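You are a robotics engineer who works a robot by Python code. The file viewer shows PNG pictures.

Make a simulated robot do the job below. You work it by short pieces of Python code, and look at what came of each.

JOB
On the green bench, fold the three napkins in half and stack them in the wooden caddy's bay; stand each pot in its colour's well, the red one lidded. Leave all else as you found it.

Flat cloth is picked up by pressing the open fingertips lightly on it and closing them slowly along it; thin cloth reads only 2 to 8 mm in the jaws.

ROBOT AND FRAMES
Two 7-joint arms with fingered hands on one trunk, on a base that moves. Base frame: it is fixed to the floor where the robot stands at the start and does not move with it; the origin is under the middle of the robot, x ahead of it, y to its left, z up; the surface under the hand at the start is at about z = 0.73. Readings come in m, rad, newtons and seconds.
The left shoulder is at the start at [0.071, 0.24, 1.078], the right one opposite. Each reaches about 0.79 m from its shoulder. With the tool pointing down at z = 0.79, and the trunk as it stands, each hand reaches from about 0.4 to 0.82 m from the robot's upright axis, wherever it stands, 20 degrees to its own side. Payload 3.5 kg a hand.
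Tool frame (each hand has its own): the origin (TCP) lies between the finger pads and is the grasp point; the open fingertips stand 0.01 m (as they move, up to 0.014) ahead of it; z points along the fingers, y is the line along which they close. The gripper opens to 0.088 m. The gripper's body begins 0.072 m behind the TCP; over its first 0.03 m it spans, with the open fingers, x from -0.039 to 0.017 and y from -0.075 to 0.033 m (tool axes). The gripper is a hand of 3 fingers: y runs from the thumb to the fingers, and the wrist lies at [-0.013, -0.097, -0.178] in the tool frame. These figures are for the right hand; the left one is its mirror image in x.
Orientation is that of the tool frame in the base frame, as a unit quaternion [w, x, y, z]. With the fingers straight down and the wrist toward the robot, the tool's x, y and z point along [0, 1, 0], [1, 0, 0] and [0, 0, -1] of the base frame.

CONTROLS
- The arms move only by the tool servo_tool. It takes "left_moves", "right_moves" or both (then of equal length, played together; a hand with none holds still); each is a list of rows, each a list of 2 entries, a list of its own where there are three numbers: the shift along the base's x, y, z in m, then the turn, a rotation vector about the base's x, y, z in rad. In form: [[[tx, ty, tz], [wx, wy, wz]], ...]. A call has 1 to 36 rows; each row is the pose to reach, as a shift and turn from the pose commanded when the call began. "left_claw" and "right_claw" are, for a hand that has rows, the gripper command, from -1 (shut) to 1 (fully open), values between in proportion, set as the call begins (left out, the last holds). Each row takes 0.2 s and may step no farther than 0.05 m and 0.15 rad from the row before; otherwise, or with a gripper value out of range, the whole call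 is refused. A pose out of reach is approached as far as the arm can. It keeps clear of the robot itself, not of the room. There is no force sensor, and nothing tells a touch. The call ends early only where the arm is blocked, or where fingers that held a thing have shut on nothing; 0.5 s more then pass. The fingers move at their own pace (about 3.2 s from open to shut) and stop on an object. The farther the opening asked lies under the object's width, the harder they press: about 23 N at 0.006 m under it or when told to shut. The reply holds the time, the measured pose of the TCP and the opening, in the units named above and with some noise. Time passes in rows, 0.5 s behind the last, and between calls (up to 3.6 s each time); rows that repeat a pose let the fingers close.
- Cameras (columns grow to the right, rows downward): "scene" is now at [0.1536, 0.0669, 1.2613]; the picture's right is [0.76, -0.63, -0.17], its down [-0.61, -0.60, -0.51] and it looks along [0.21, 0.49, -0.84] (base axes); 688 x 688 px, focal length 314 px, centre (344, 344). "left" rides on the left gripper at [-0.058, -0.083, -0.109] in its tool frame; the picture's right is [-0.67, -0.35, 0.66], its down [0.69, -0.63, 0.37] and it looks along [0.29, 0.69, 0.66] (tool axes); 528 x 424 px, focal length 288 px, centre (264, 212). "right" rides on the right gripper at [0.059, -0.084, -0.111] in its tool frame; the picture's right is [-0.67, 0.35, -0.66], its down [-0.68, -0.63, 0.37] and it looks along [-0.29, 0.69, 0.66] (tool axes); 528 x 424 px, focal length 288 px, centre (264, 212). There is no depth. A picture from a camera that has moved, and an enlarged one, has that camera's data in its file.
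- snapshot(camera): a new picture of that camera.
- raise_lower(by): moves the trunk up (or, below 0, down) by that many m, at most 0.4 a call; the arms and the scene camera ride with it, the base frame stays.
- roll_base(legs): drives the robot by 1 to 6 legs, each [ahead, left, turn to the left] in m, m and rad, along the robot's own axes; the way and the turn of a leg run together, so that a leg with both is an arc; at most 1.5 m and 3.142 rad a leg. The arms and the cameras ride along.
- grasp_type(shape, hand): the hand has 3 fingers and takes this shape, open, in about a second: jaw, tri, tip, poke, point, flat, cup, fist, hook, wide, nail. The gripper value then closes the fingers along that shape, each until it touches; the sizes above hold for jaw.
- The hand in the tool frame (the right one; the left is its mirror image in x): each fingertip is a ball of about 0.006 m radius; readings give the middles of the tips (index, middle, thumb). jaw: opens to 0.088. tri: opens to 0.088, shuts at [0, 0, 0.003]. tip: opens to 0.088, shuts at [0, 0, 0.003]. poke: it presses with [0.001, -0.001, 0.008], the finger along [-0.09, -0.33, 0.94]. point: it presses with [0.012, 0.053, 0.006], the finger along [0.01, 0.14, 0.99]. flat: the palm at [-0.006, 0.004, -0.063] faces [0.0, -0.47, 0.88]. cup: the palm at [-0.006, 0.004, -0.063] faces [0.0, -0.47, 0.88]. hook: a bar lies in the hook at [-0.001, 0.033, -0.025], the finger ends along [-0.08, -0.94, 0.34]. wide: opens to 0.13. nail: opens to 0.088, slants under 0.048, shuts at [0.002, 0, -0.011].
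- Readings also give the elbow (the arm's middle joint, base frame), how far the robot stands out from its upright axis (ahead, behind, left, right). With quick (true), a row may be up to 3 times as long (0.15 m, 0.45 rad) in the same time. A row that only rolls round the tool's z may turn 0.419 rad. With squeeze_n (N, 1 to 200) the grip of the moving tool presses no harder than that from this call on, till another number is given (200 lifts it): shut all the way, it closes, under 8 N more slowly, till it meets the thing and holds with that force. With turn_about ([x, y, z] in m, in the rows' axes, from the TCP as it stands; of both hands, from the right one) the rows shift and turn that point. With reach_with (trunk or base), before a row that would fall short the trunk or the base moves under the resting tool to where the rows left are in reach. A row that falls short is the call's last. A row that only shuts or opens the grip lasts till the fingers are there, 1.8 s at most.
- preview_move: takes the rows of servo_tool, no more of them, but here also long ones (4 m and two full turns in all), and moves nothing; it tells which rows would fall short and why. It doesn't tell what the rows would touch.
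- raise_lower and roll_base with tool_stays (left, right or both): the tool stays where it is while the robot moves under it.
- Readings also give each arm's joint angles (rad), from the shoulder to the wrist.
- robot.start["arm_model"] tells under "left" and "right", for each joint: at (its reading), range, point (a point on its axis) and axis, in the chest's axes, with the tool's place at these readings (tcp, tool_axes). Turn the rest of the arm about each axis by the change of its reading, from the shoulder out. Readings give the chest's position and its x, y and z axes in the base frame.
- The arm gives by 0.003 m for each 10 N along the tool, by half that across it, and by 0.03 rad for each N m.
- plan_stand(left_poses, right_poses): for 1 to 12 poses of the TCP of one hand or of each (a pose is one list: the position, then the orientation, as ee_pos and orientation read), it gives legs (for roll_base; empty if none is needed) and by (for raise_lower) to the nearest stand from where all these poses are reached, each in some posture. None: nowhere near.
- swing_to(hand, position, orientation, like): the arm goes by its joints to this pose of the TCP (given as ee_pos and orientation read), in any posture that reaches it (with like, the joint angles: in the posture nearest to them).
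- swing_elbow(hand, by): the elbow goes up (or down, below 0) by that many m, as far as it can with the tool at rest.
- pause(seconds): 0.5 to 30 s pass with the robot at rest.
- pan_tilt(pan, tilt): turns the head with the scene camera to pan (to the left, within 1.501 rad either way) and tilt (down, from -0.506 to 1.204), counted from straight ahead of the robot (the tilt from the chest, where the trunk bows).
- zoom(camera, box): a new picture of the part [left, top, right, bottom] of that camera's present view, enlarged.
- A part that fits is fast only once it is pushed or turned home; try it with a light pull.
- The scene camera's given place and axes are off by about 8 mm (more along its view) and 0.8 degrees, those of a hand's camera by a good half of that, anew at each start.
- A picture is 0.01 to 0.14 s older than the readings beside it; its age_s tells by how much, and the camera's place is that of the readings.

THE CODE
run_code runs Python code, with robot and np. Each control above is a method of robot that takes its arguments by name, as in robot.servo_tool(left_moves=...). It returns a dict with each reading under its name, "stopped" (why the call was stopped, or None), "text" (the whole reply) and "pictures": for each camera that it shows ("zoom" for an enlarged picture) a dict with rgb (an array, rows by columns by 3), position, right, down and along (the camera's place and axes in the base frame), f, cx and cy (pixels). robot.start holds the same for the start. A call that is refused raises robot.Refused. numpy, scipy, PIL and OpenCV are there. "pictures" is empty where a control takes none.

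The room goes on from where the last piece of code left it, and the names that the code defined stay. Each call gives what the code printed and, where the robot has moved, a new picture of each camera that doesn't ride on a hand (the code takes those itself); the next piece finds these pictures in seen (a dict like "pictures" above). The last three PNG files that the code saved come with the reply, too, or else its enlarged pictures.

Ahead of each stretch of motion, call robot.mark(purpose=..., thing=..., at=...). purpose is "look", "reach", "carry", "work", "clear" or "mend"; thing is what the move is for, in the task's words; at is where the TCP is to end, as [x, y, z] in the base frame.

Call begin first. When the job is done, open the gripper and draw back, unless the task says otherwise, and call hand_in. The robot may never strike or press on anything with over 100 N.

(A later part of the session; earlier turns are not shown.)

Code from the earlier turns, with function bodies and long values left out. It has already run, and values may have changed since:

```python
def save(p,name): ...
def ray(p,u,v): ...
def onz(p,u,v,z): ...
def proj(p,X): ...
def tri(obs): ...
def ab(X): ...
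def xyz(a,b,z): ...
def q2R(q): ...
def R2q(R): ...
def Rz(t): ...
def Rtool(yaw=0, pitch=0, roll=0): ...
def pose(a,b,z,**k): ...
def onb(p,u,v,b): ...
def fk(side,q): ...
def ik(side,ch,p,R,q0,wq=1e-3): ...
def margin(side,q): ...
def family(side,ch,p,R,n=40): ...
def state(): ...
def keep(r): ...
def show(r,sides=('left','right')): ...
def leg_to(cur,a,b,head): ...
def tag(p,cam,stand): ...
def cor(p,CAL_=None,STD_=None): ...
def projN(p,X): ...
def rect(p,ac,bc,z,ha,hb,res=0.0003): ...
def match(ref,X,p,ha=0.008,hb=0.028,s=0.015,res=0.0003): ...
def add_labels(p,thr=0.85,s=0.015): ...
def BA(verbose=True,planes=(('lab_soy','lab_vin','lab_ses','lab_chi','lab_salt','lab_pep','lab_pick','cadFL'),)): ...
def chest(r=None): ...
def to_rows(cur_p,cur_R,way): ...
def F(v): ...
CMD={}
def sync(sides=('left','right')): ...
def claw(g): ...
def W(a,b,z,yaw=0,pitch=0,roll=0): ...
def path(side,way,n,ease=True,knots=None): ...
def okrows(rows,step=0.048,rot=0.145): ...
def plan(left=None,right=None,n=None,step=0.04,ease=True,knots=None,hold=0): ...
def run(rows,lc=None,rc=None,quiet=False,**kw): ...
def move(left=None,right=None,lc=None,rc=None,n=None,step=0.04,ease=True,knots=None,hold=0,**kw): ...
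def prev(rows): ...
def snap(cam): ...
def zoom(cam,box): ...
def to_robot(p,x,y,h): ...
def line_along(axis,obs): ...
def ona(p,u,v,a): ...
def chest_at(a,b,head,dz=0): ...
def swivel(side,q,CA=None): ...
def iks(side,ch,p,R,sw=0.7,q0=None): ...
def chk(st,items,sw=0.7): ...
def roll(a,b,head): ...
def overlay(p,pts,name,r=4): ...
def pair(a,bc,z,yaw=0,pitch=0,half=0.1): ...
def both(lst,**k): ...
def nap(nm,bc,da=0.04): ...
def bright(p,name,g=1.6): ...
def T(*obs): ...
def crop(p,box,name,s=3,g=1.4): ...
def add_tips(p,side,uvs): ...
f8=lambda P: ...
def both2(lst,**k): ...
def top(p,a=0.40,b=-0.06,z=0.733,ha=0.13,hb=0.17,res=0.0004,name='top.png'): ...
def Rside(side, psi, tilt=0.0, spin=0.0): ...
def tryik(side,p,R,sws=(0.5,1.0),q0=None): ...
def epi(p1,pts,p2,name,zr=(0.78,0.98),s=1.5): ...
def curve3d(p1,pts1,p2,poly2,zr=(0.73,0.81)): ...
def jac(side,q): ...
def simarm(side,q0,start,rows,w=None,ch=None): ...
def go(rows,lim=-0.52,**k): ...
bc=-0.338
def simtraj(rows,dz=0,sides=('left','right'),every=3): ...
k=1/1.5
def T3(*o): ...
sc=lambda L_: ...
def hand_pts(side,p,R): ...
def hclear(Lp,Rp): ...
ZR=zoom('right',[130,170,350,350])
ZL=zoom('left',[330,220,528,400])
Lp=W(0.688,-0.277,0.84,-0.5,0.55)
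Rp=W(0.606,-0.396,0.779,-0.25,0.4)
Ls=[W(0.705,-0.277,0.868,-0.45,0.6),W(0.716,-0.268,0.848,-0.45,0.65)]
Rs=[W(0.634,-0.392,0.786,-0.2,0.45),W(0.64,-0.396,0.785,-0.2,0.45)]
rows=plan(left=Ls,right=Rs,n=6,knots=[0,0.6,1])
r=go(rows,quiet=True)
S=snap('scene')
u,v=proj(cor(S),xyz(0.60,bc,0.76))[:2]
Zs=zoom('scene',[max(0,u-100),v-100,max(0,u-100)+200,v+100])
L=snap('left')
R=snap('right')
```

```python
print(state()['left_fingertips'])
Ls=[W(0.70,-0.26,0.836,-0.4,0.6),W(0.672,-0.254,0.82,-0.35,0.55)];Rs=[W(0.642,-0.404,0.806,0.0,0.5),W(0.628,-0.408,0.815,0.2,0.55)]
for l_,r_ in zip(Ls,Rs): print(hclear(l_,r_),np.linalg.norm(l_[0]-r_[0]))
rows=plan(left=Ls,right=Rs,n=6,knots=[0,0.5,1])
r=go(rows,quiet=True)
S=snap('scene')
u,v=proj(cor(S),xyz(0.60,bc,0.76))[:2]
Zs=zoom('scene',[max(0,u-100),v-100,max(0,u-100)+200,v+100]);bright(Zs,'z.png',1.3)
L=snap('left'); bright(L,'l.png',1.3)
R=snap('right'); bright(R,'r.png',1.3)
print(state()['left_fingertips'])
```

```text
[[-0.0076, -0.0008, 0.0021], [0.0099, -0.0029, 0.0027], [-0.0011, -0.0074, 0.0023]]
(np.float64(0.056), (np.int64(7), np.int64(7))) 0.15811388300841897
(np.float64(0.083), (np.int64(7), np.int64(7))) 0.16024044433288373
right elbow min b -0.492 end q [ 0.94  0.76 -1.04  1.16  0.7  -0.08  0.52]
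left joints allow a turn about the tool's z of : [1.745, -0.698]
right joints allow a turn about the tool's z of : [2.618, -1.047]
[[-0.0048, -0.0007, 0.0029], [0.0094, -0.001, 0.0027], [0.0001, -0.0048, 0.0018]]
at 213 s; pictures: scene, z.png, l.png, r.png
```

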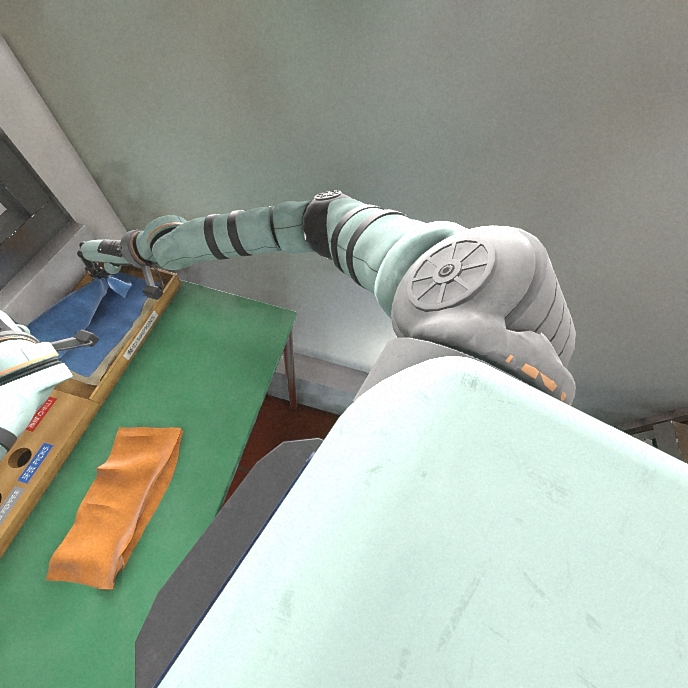

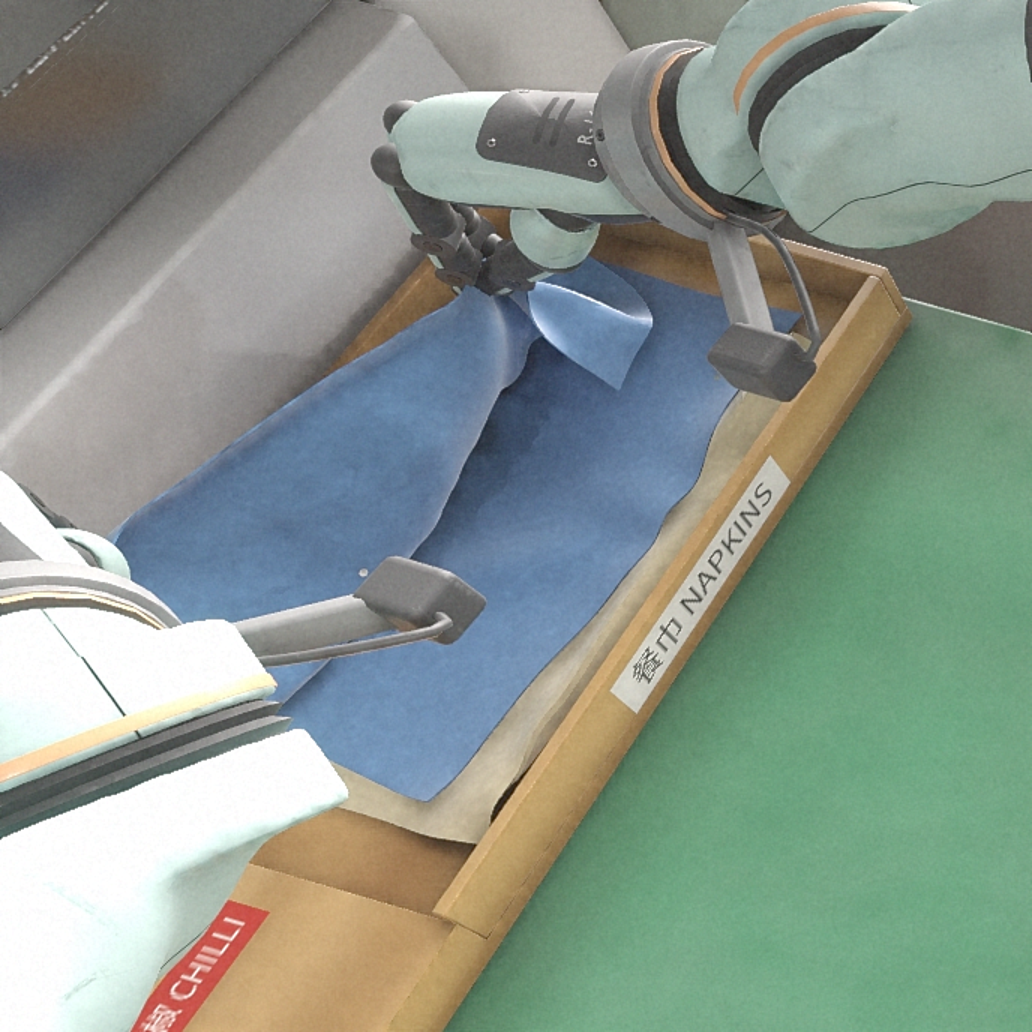

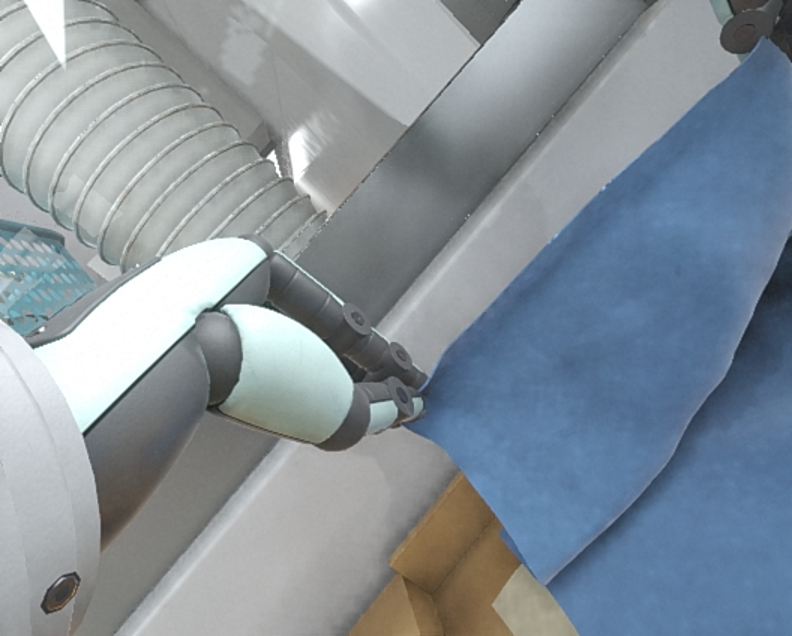

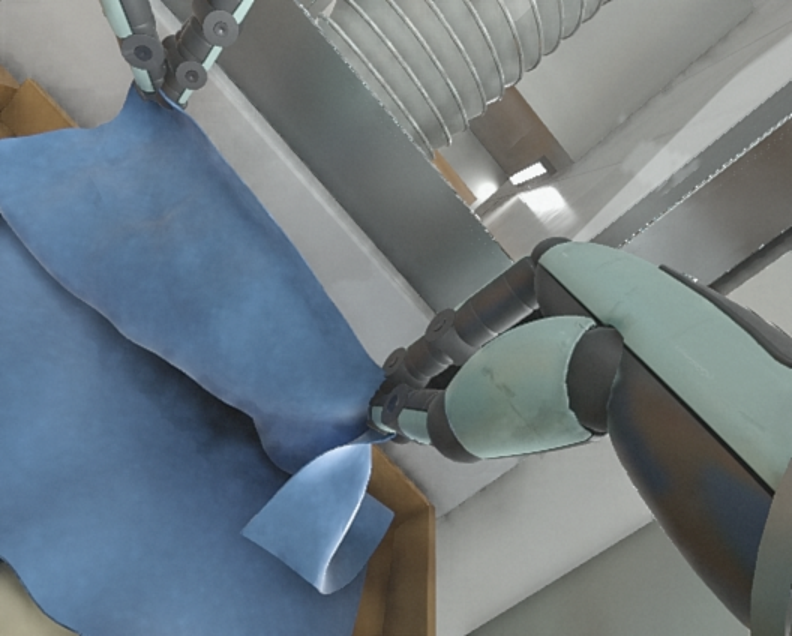

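```python
Ls=[W(0.63,-0.249,0.798,-0.35,0.55),W(0.592,-0.246,0.777,-0.4,0.55)];Rs=[W(0.602,-0.406,0.814,0.15,0.6),W(0.578,-0.404,0.805,0.1,0.65)]
for l_,r_ in zip(Ls,Rs): print(hclear(l_,r_),np.linalg.norm(l_[0]-r_[0]))
rows=plan(left=Ls,right=Rs,n=7,knots=[0,0.5,1])
r=go(rows,quiet=False)
S=snap('scene')
u,v=proj(cor(S),xyz(0.60,bc,0.76))[:2]
Zs=zoom('scene',[max(0,u-100),v-100,max(0,u-100)+200,v+100]);bright(Zs,'z.png',1.3)
L=snap('left'); bright(L,'l.png',1.3)
R=snap('right'); bright(R,'r.png',1.3)
```

```text
(np.float64(0.075), (np.int64(7), np.int64(7))) 0.16027788368954715
(np.float64(0.075), (np.int64(7), np.int64(7))) 0.16107141273360714
right elbow min b -0.493 end q [ 0.54  0.64 -0.56  1.42  0.4  -0.23  0.48]
left rows 7 err mm [-0.5 -1.2  0.2] tips [[-0.0048, -0.0007, 0.0029], [0.0094, -0.001, 0.0027], [0.0002, -0.0046, 0.0024]]
right rows 7 err mm [-0.3 -0.  -0.4] tips [[0.0046, 0.0004, 0.003], [-0.0094, -0.0024, 0.0029], [-0.0016, -0.003, 0.0015]]
left ab [ 0.5915 -0.2472  0.7772] yaw,pitch,roll [-0.394  0.555 -0.008] gap 0.0 elbow [0.39  0.106 0.964] q [0.972, 0.232, -1.257, 1.232, -0.051, -1.237, 1.99]
right ab [ 0.5777 -0.404   0.8046] yaw,pitch,roll [ 0.104  0.651 -0.01 ] gap 0.0 elbow [ 0.111 -0.463  0.936] q [0.536, 0.627, -0.548, 1.415, 0.4, -0.234, 0.464]
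t 215.2 base [ 0.0417 -0.0323] -0.308 chest [ 0.0485 -0.0371  1.1602] [0.9895, 0.0649, -0.1291] out [0.65, 0.26, 0.31, 0.47]
left joints allow a turn about the tool's z of : [2.443, -1.047]
right joints allow a turn about the tool's z of : [0.873, -4.887]
at 215 s; pictures: scene, z.png, l.png, r.png
```

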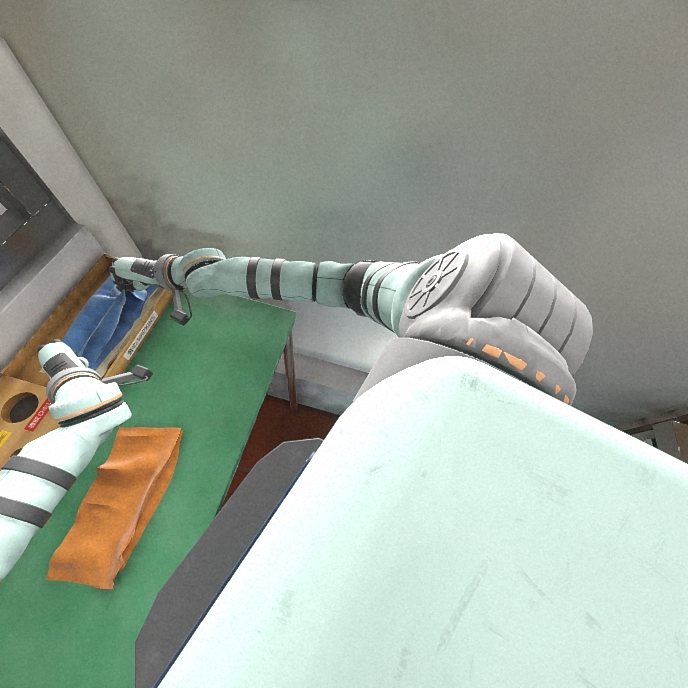

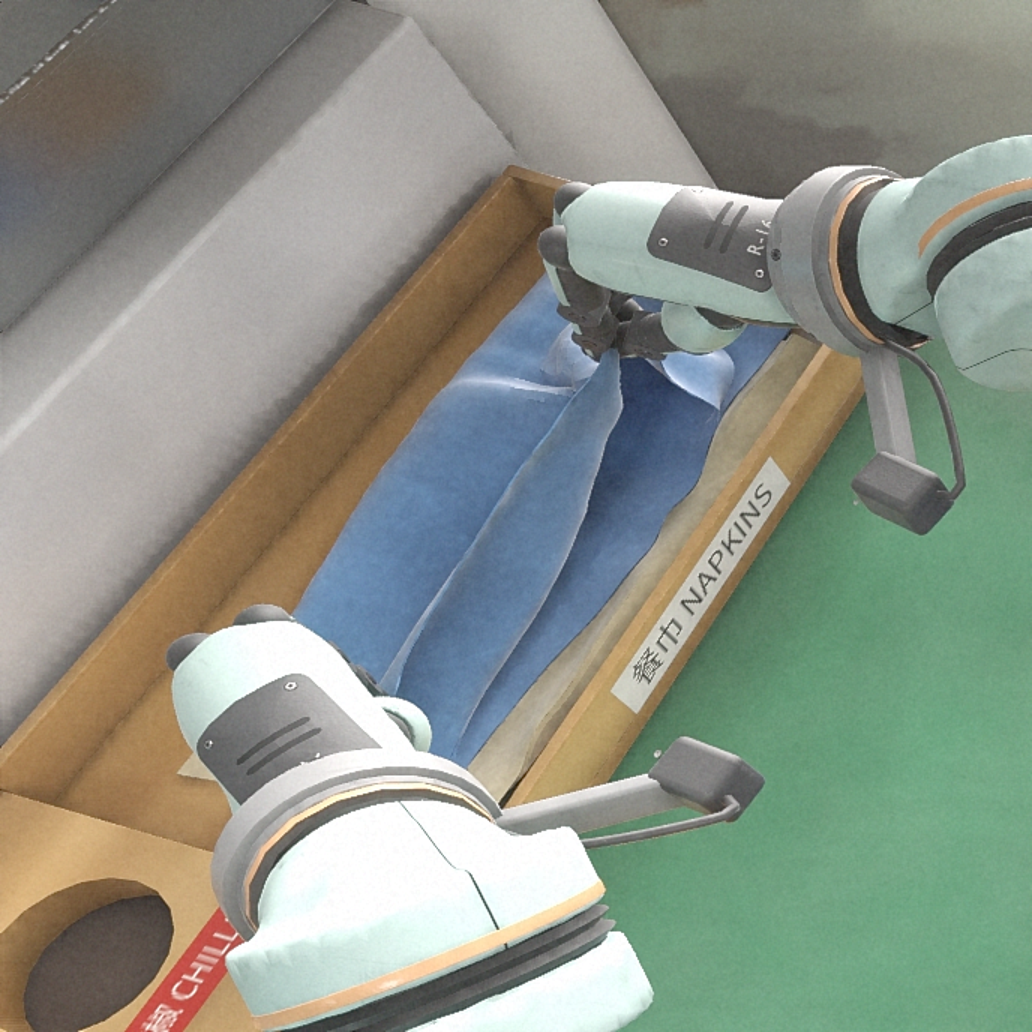

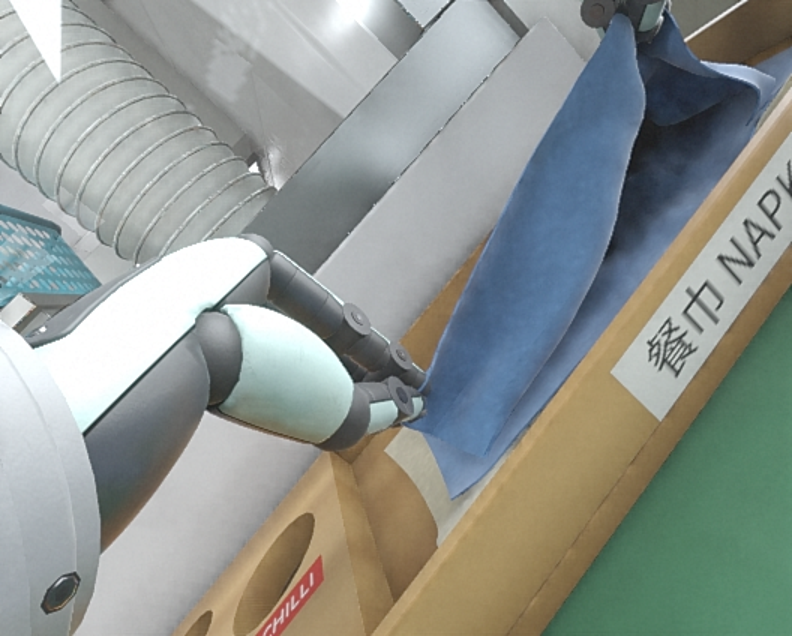

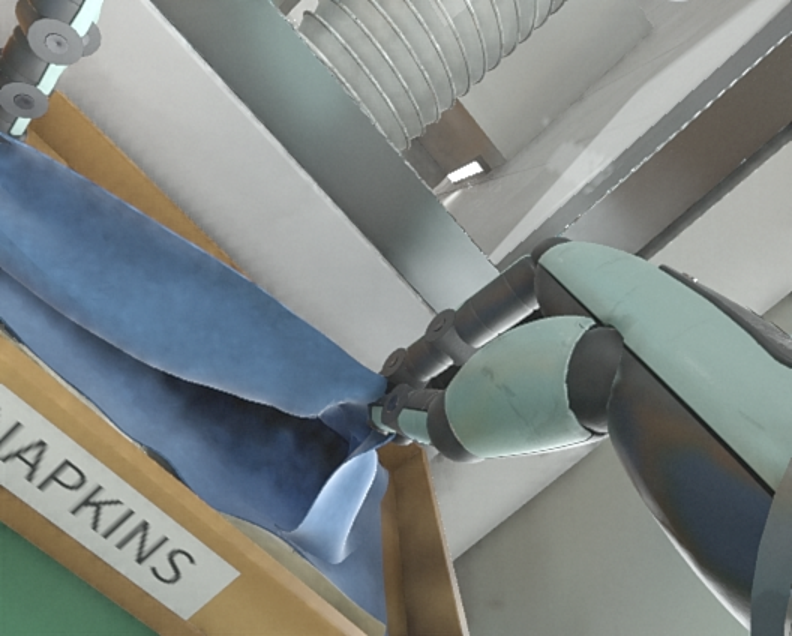

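```python
Ls=[W(0.615,-0.245,0.845,-0.3,0.5),W(0.668,-0.243,0.885,-0.2,0.5)];Rs=[W(0.61,-0.403,0.853,0.05,0.55),W(0.668,-0.403,0.885,0.0,0.5)]
for l_,r_ in zip(Ls,Rs): print(hclear(l_,r_),np.linalg.norm(l_[0]-r_[0]))
rows=plan(left=Ls,right=Rs,n=7,knots=[0,0.52,1])
r=go(rows,quiet=False)
S=snap('scene')
u,v=proj(cor(S),xyz(0.62,bc,0.80))[:2]
Zs=zoom('scene',[max(0,u-100),v-100,max(0,u-100)+200,v+100]);bright(Zs,'z.png',1.3)
L=snap('left'); bright(L,'l.png',1.3)
R=snap('right'); bright(R,'r.png',1.3)
```

```text
(np.float64(0.05), (np.int64(7), np.int64(7))) 0.158281394990062
(np.float64(0.031), (np.int64(7), np.int64(7))) 0.16000000000000006
right elbow min b -0.474 end q [ 0.91  0.57 -0.6   1.22  0.65 -0.63  0.57]
left rows 7 err mm [ 0.2 -0.2  0.4] tips [[-0.0048, -0.0007, 0.0029], [0.008, -0.0027, 0.003], [0.0, -0.0052, 0.0015]]
right rows 7 err mm [ 0.3 -0.4 -0.3] tips [[0.0046, 0.0004, 0.003], [-0.0094, -0.0024, 0.0029], [-0.0016, -0.003, 0.0015]]
left ab [ 0.6682 -0.2432  0.8854] yaw,pitch,roll [-0.198  0.499 -0.001] gap 0.0 elbow [0.419 0.08  1.015] q [1.154, 0.225, -1.021, 1.185, 0.267, -1.426, 1.812]
right ab [ 0.6683 -0.4034  0.8847] yaw,pitch,roll [ 0.002  0.501 -0.004] gap 0.0 elbow [ 0.209 -0.451  0.994] q [0.902, 0.564, -0.59, 1.222, 0.639, -0.627, 0.572]
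t 217.1 base [ 0.0417 -0.0323] -0.308 chest [ 0.0497 -0.0371  1.1606] [0.9894, 0.0648, -0.1297] out [0.74, 0.26, 0.31, 0.42]
left joints allow a turn about the tool's z of : [1.222, -0.873]
right joints allow a turn about the tool's z of : [1.92, -0.175]
at 217 s; pictures: scene, z.png, l.png, r.png
```

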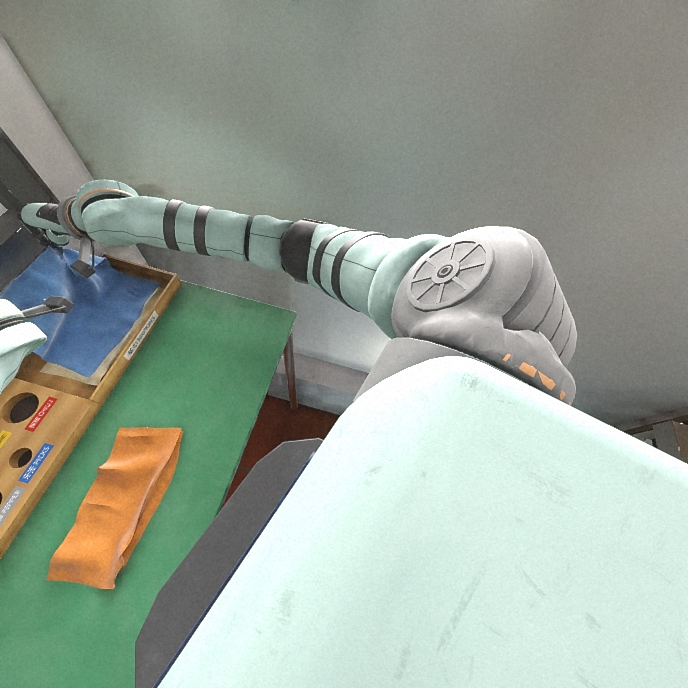

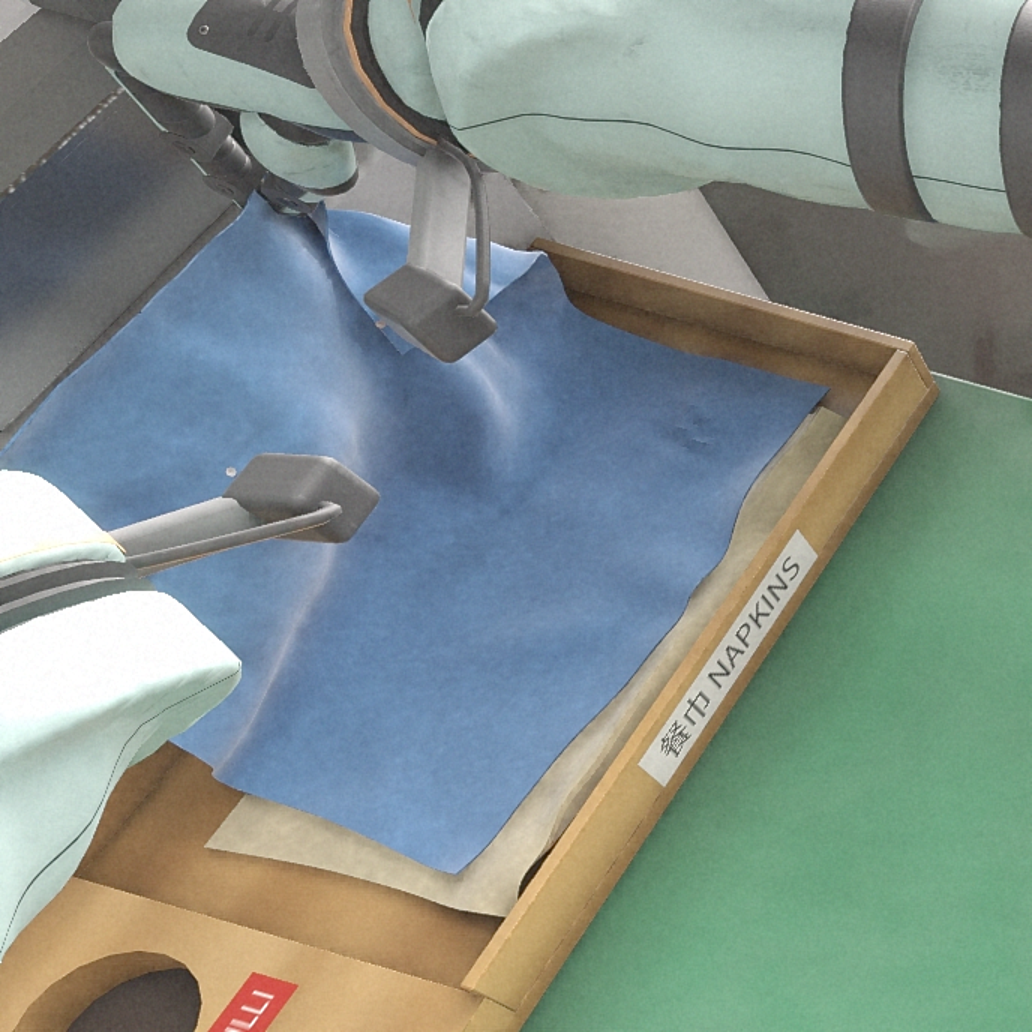

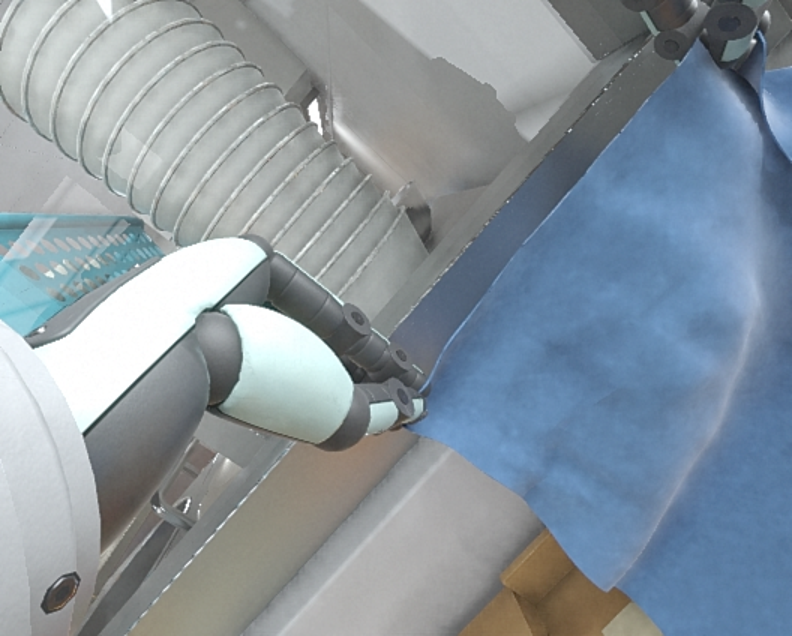

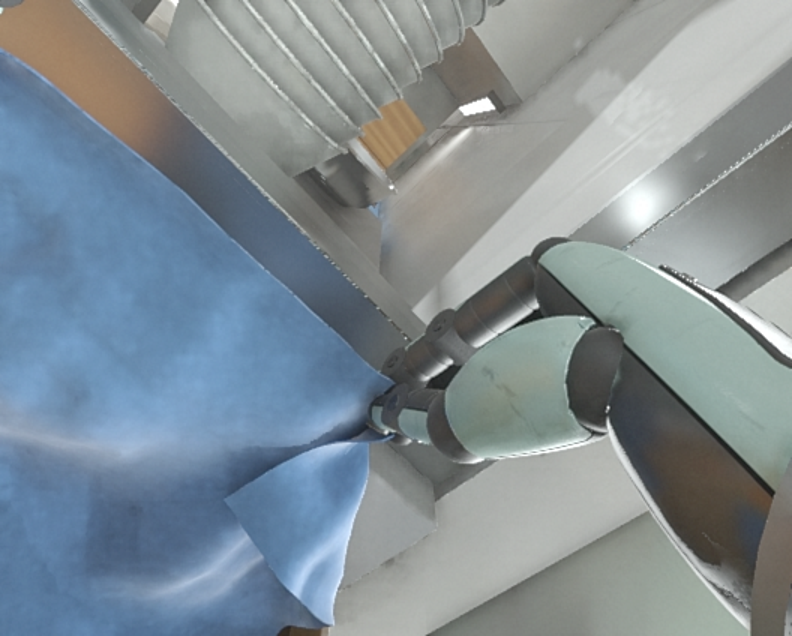

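```python
rows=plan(right=[W(0.668,-0.428,0.885,0.0,0.5)],n=5,ease=False)
rows={'right':[[[0,0,0],[0,0,0]]]*2+rows['right']}
r=go(rows,rc=-1,squeeze_n=1.5)
print(r['left_fingertips'])
ZL=zoom('left',[200,170,400,330]);bright(ZL,'zl.png',1.3)
L=snap('left'); bright(L,'l.png',1.3)
R=snap('right'); bright(R,'r.png',1.3)
```

```text
right elbow min b -0.466 end q [ 0.93  0.62 -0.63  1.17  0.74 -0.56  0.5 ]
right rows 7 err mm [1.2 2.2 0.2] tips [[0.0063, 0.0022, 0.0034], [-0.0096, -0.0018, 0.0027], [0.0023, -0.0085, 0.0045]]
right ab [ 0.6692 -0.4258  0.8852] yaw,pitch,roll [ 0.002  0.504 -0.   ] gap 0.0 elbow [ 0.209 -0.462  1.005] q [0.925, 0.609, -0.621, 1.171, 0.726, -0.56, 0.501]
t 219.3 base [ 0.0417 -0.0323] -0.308 chest [ 0.0495 -0.0372  1.1606] [0.9894, 0.0649, -0.1296] out [0.74, 0.26, 0.31, 0.44]
right joints allow a turn about the tool's z of : [1.92, -0.175]
[[-0.0048, -0.0007, 0.0029], [0.0086, -0.003, 0.0032], [0.0, -0.0052, 0.0015]]
at 220 s; pictures: scene, zl.png, l.png, r.png
```

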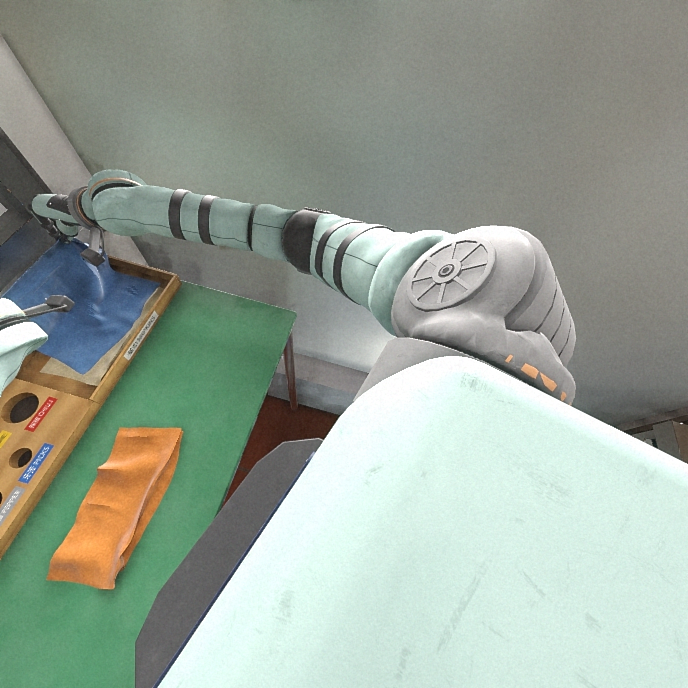

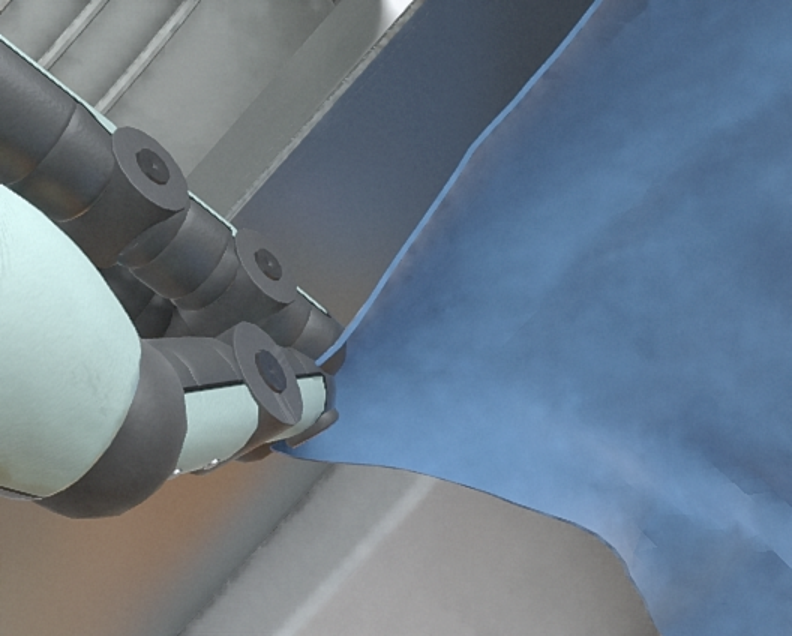

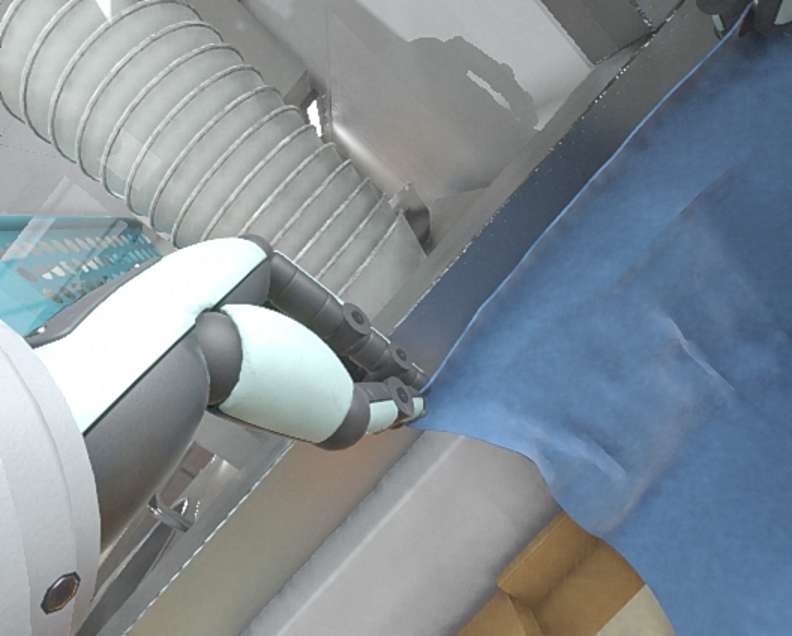

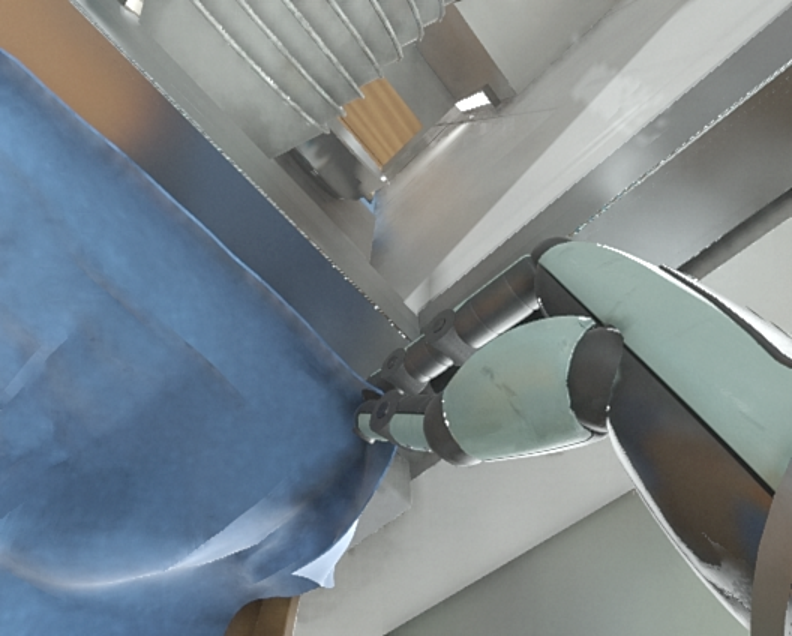

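```python
S=snap('scene')
u,v=proj(cor(S),xyz(0.62,bc,0.80))[:2]
Zs=zoom('scene',[max(0,u-100),v-100,max(0,u-100)+200,v+100]);bright(Zs,'z.png',1.3)
u,v=proj(cor(S),xyz(0.665,-0.435,0.85))[:2]
Z2=zoom('scene',[u-35,v-35,u+35,v+35]);bright(Z2,'z2.png',1.4)
ZR=zoom('right',[130,230,330,424]);bright(ZR,'zr.png',1.4)
print(ab(np.array(state()['left_ee_pos'])),ab(CMD['left'][0]))
```

```text
[ 0.6678 -0.2454  0.8854] [ 0.668 -0.243  0.885]
at 220 s; pictures: z.png, z2.png, zr.png
```

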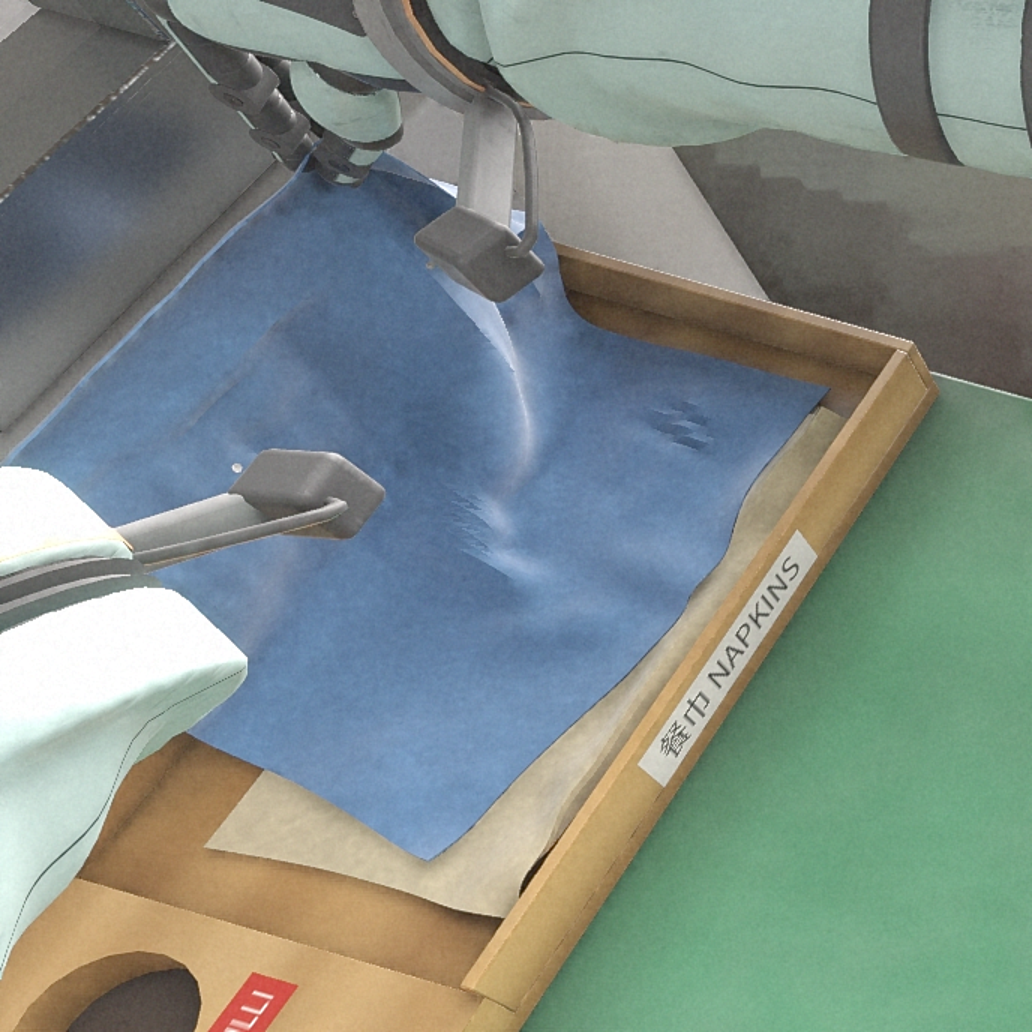

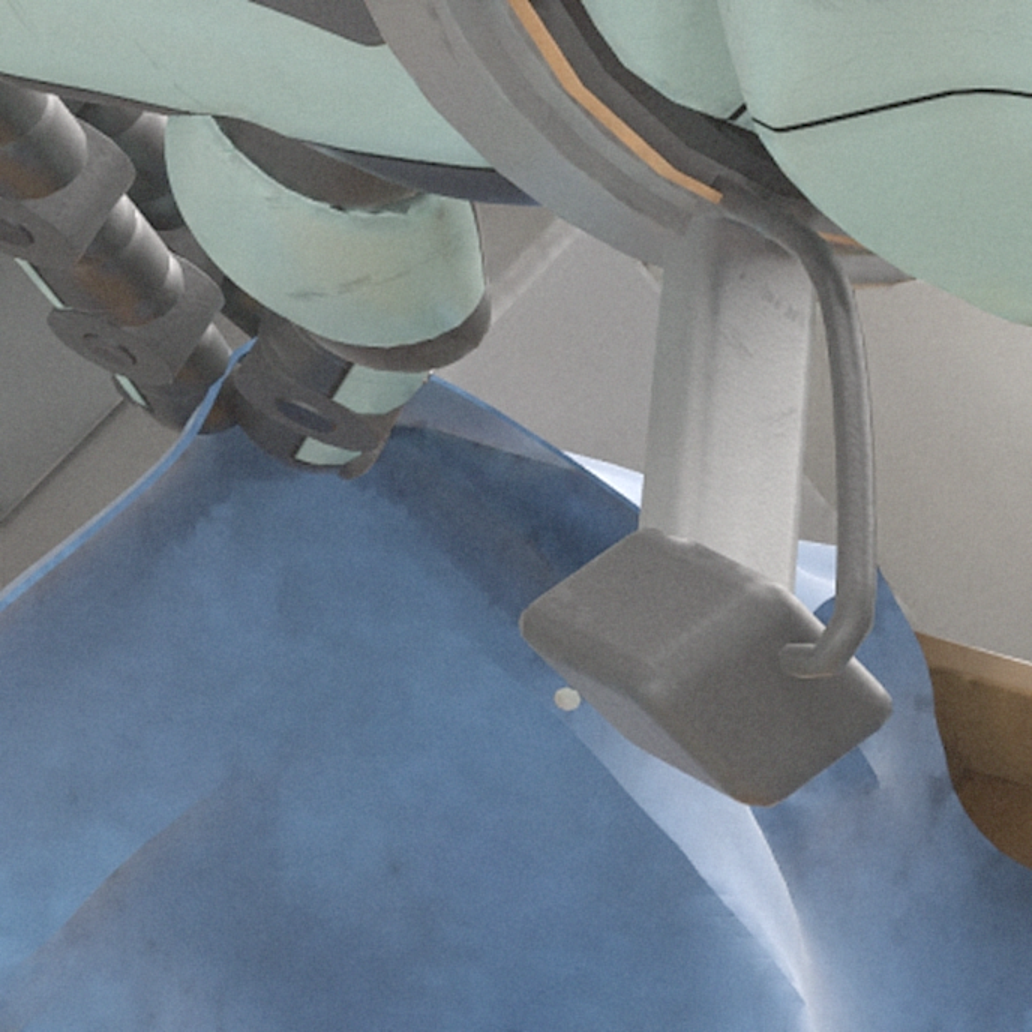

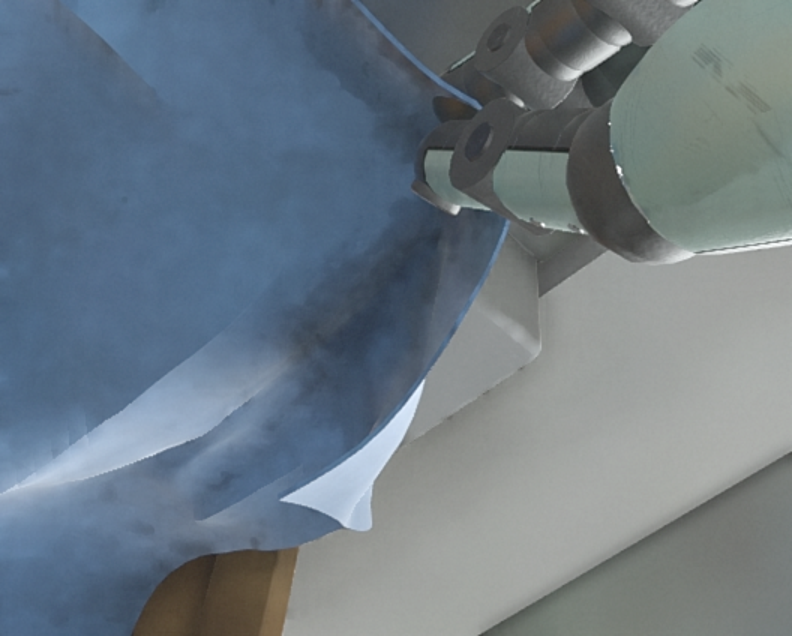

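```python
print('flap tip');T3((Z2,878,785),(ZR,280,500))
pc=cor(Zs)
print(np.round(ab(onz(pc,428*k,860*k,0.745)),3),np.round(ab(onz(pc,828*k,388*k,0.738)),3))
Ls=[W(0.69,-0.240,0.888,-0.2,0.52),W(0.706,-0.239,0.868,-0.2,0.56),W(0.70,-0.239,0.842,-0.2,0.6)];Rs=[W(0.69,-0.408,0.888,0.0,0.52),W(0.706,-0.405,0.868,0.0,0.56),W(0.70,-0.405,0.842,0.0,0.6)]
for l_,r_ in zip(Ls,Rs): print(hclear(l_,r_),np.linalg.norm(l_[0]-r_[0]))
rows=plan(left=Ls,right=Rs,n=7,knots=[0,0.36,0.68,1])
r=go(rows,quiet=False,rc=-1,squeeze_n=200)
S=snap('scene')
u,v=proj(cor(S),xyz(0.62,bc,0.80))[:2]
Zs=zoom('scene',[max(0,u-100),v-100,max(0,u-100)+200,v+100]);bright(Zs,'z.png',1.3)
L=snap('left'); bright(L,'l.png',1.3)
R=snap('right'); bright(R,'r.png',1.3)
```

```text
flap tip
[ 0.6472 -0.442   0.8115] 40.2
[ 0.585 -0.232  0.745] [ 0.573 -0.473  0.738]
(np.float64(0.039), (np.int64(7), np.int64(7))) 0.168
(np.float64(0.037), (np.int64(7), np.int64(7))) 0.16600000000000006
(np.float64(0.038), (np.int64(7), np.int64(7))) 0.16600000000000006
right elbow min b -0.458 end q [ 0.96  0.43 -0.62  0.87  0.52 -0.26  0.42]
left rows 7 err mm [-0.4 -0.  -0.3] tips [[-0.0073, -0.0034, 0.0024], [0.0083, -0.0027, 0.0028], [0.0003, -0.0058, 0.0016]]
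right rows 7 err mm [-0.8 -1.4  0.5] tips [[0.006, 0.0032, 0.004], [-0.0087, -0.0081, -0.0001], [0.0024, -0.0033, 0.0033]]
left ab [ 0.6996 -0.239   0.8417] yaw,pitch,roll [-0.201  0.598  0.001] gap 0.0 elbow [0.412 0.066 1.011] q [1.161, 0.173, -1.136, 0.923, 0.038, -1.19, 1.95]
right ab [ 0.6992 -0.4064  0.8425] yaw,pitch,roll [ 0.005  0.603 -0.007] gap 0.0 elbow [ 0.232 -0.417  0.989] q [0.946, 0.433, -0.602, 0.888, 0.524, -0.258, 0.401]
t 222.4 base [ 0.0417 -0.0323] -0.308 chest [ 0.0496 -0.037   1.1604] [0.9894, 0.0649, -0.1298] out [0.76, 0.26, 0.3, 0.38]
left joints allow a turn about the tool's z of : [1.745, -0.524]
right joints allow a turn about the tool's z of : [1.571, 0.0]
at 222 s; pictures: scene, z.png, l.png, r.png
```

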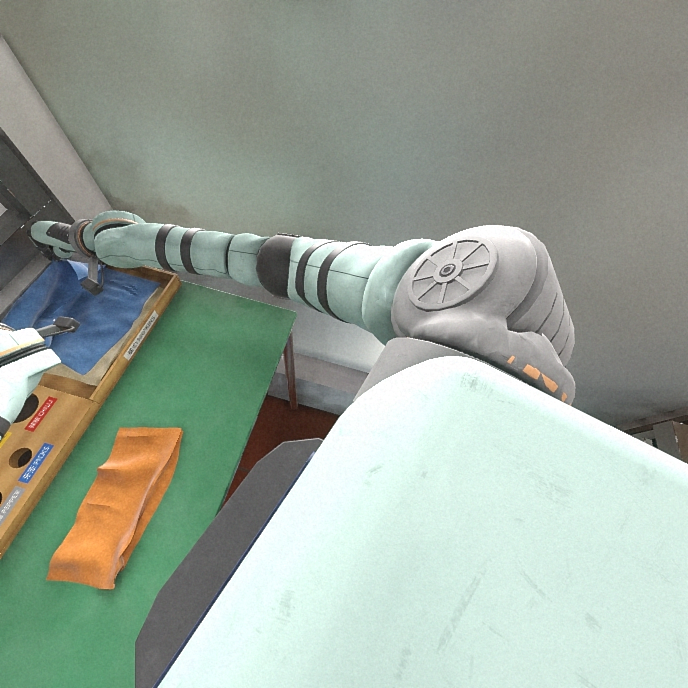

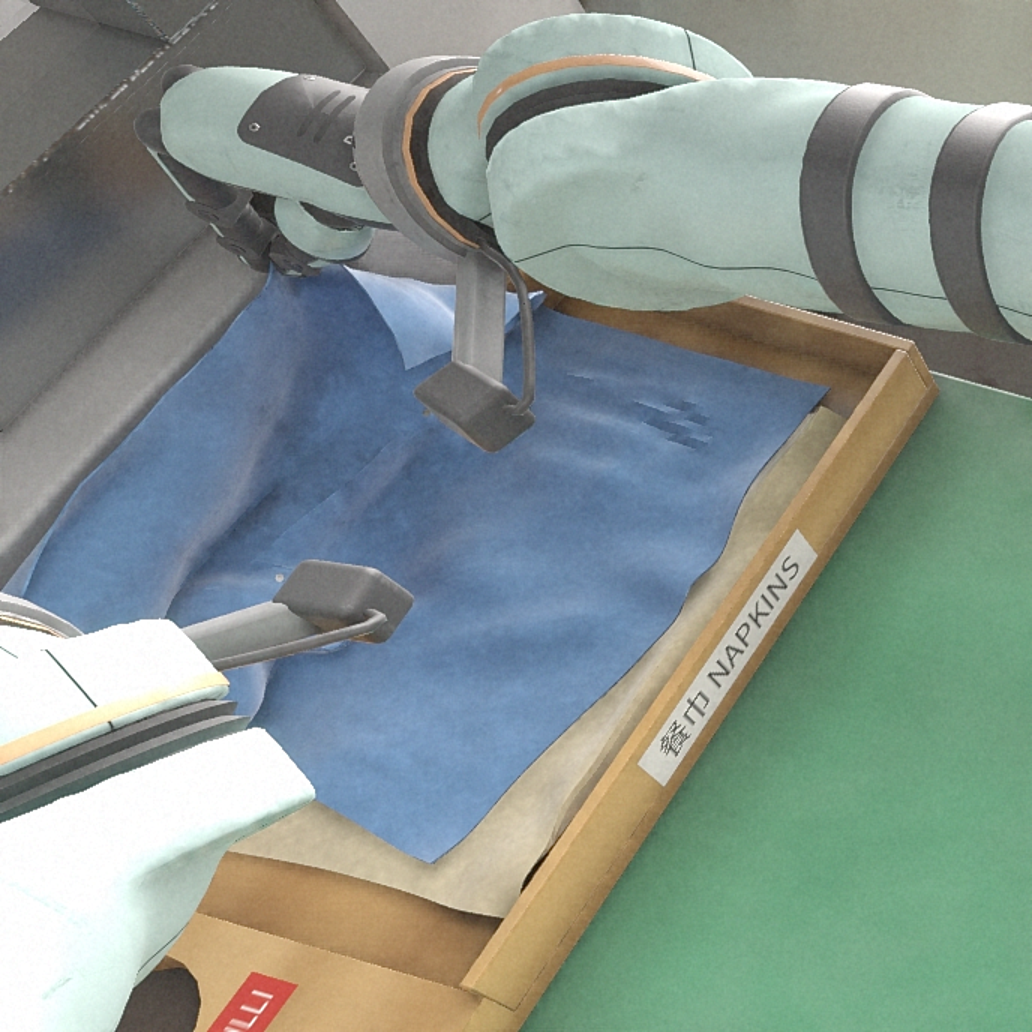

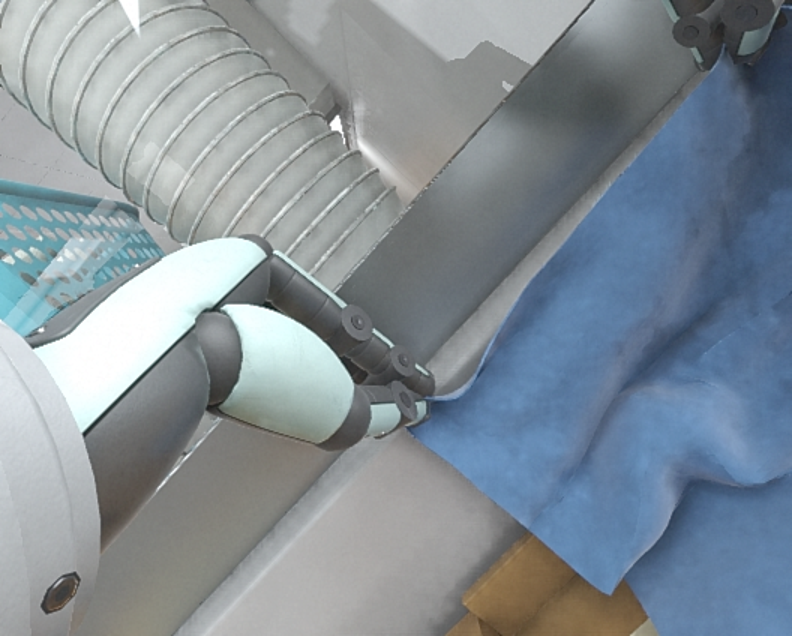

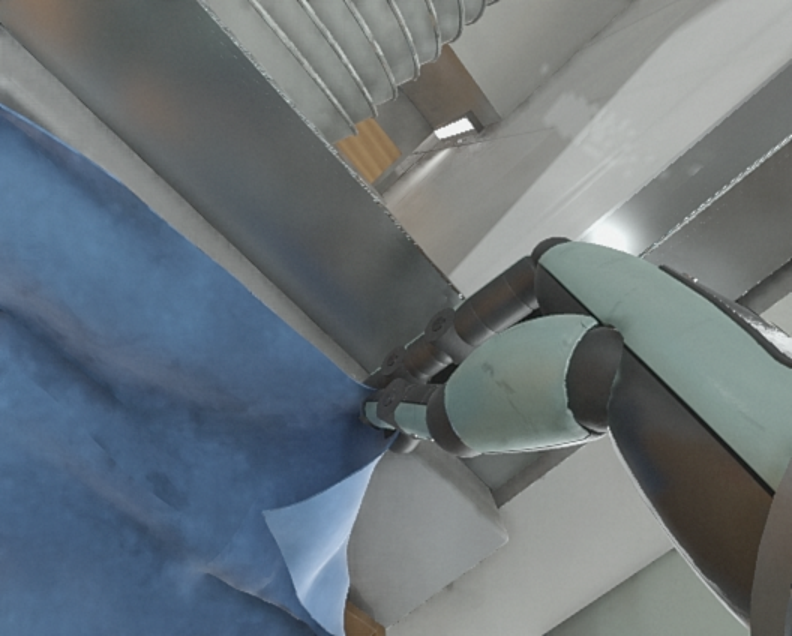

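```python
Ls=[W(0.68,-0.239,0.818,-0.25,0.6),W(0.635,-0.24,0.793,-0.3,0.6),W(0.596,-0.24,0.775,-0.3,0.6)];Rs=[W(0.678,-0.405,0.828,0.0,0.6),W(0.628,-0.406,0.815,0.05,0.65),W(0.582,-0.406,0.80,0.1,0.65)]
for l_,r_ in zip(Ls,Rs): print(hclear(l_,r_),np.linalg.norm(l_[0]-r_[0]))
rows=plan(left=Ls,right=Rs,n=8,knots=[0,0.27,0.66,1])
r=go(rows,quiet=True)
S=snap('scene')
u,v=proj(cor(S),xyz(0.60,bc,0.76))[:2]
Zs=zoom('scene',[max(0,u-100),v-100,max(0,u-100)+200,v+100]);bright(Zs,'z.png',1.3)
L=snap('left'); bright(L,'l.png',1.3)
R=snap('right'); bright(R,'r.png',1.3)
```

```text
(np.float64(0.046), (np.int64(7), np.int64(7))) 0.166312958003879
(np.float64(0.061), (np.int64(7), np.int64(7))) 0.16759773268156103
(np.float64(0.069), (np.int64(7), np.int64(7))) 0.16845474169639754
right elbow min b -0.465 end q [ 0.55  0.62 -0.55  1.38  0.46 -0.21  0.4 ]
left joints allow a turn about the tool's z of : [2.793, -0.873]
right joints allow a turn about the tool's z of : [0.873, -4.887]
at 225 s; pictures: scene, z.png, l.png, r.png
```

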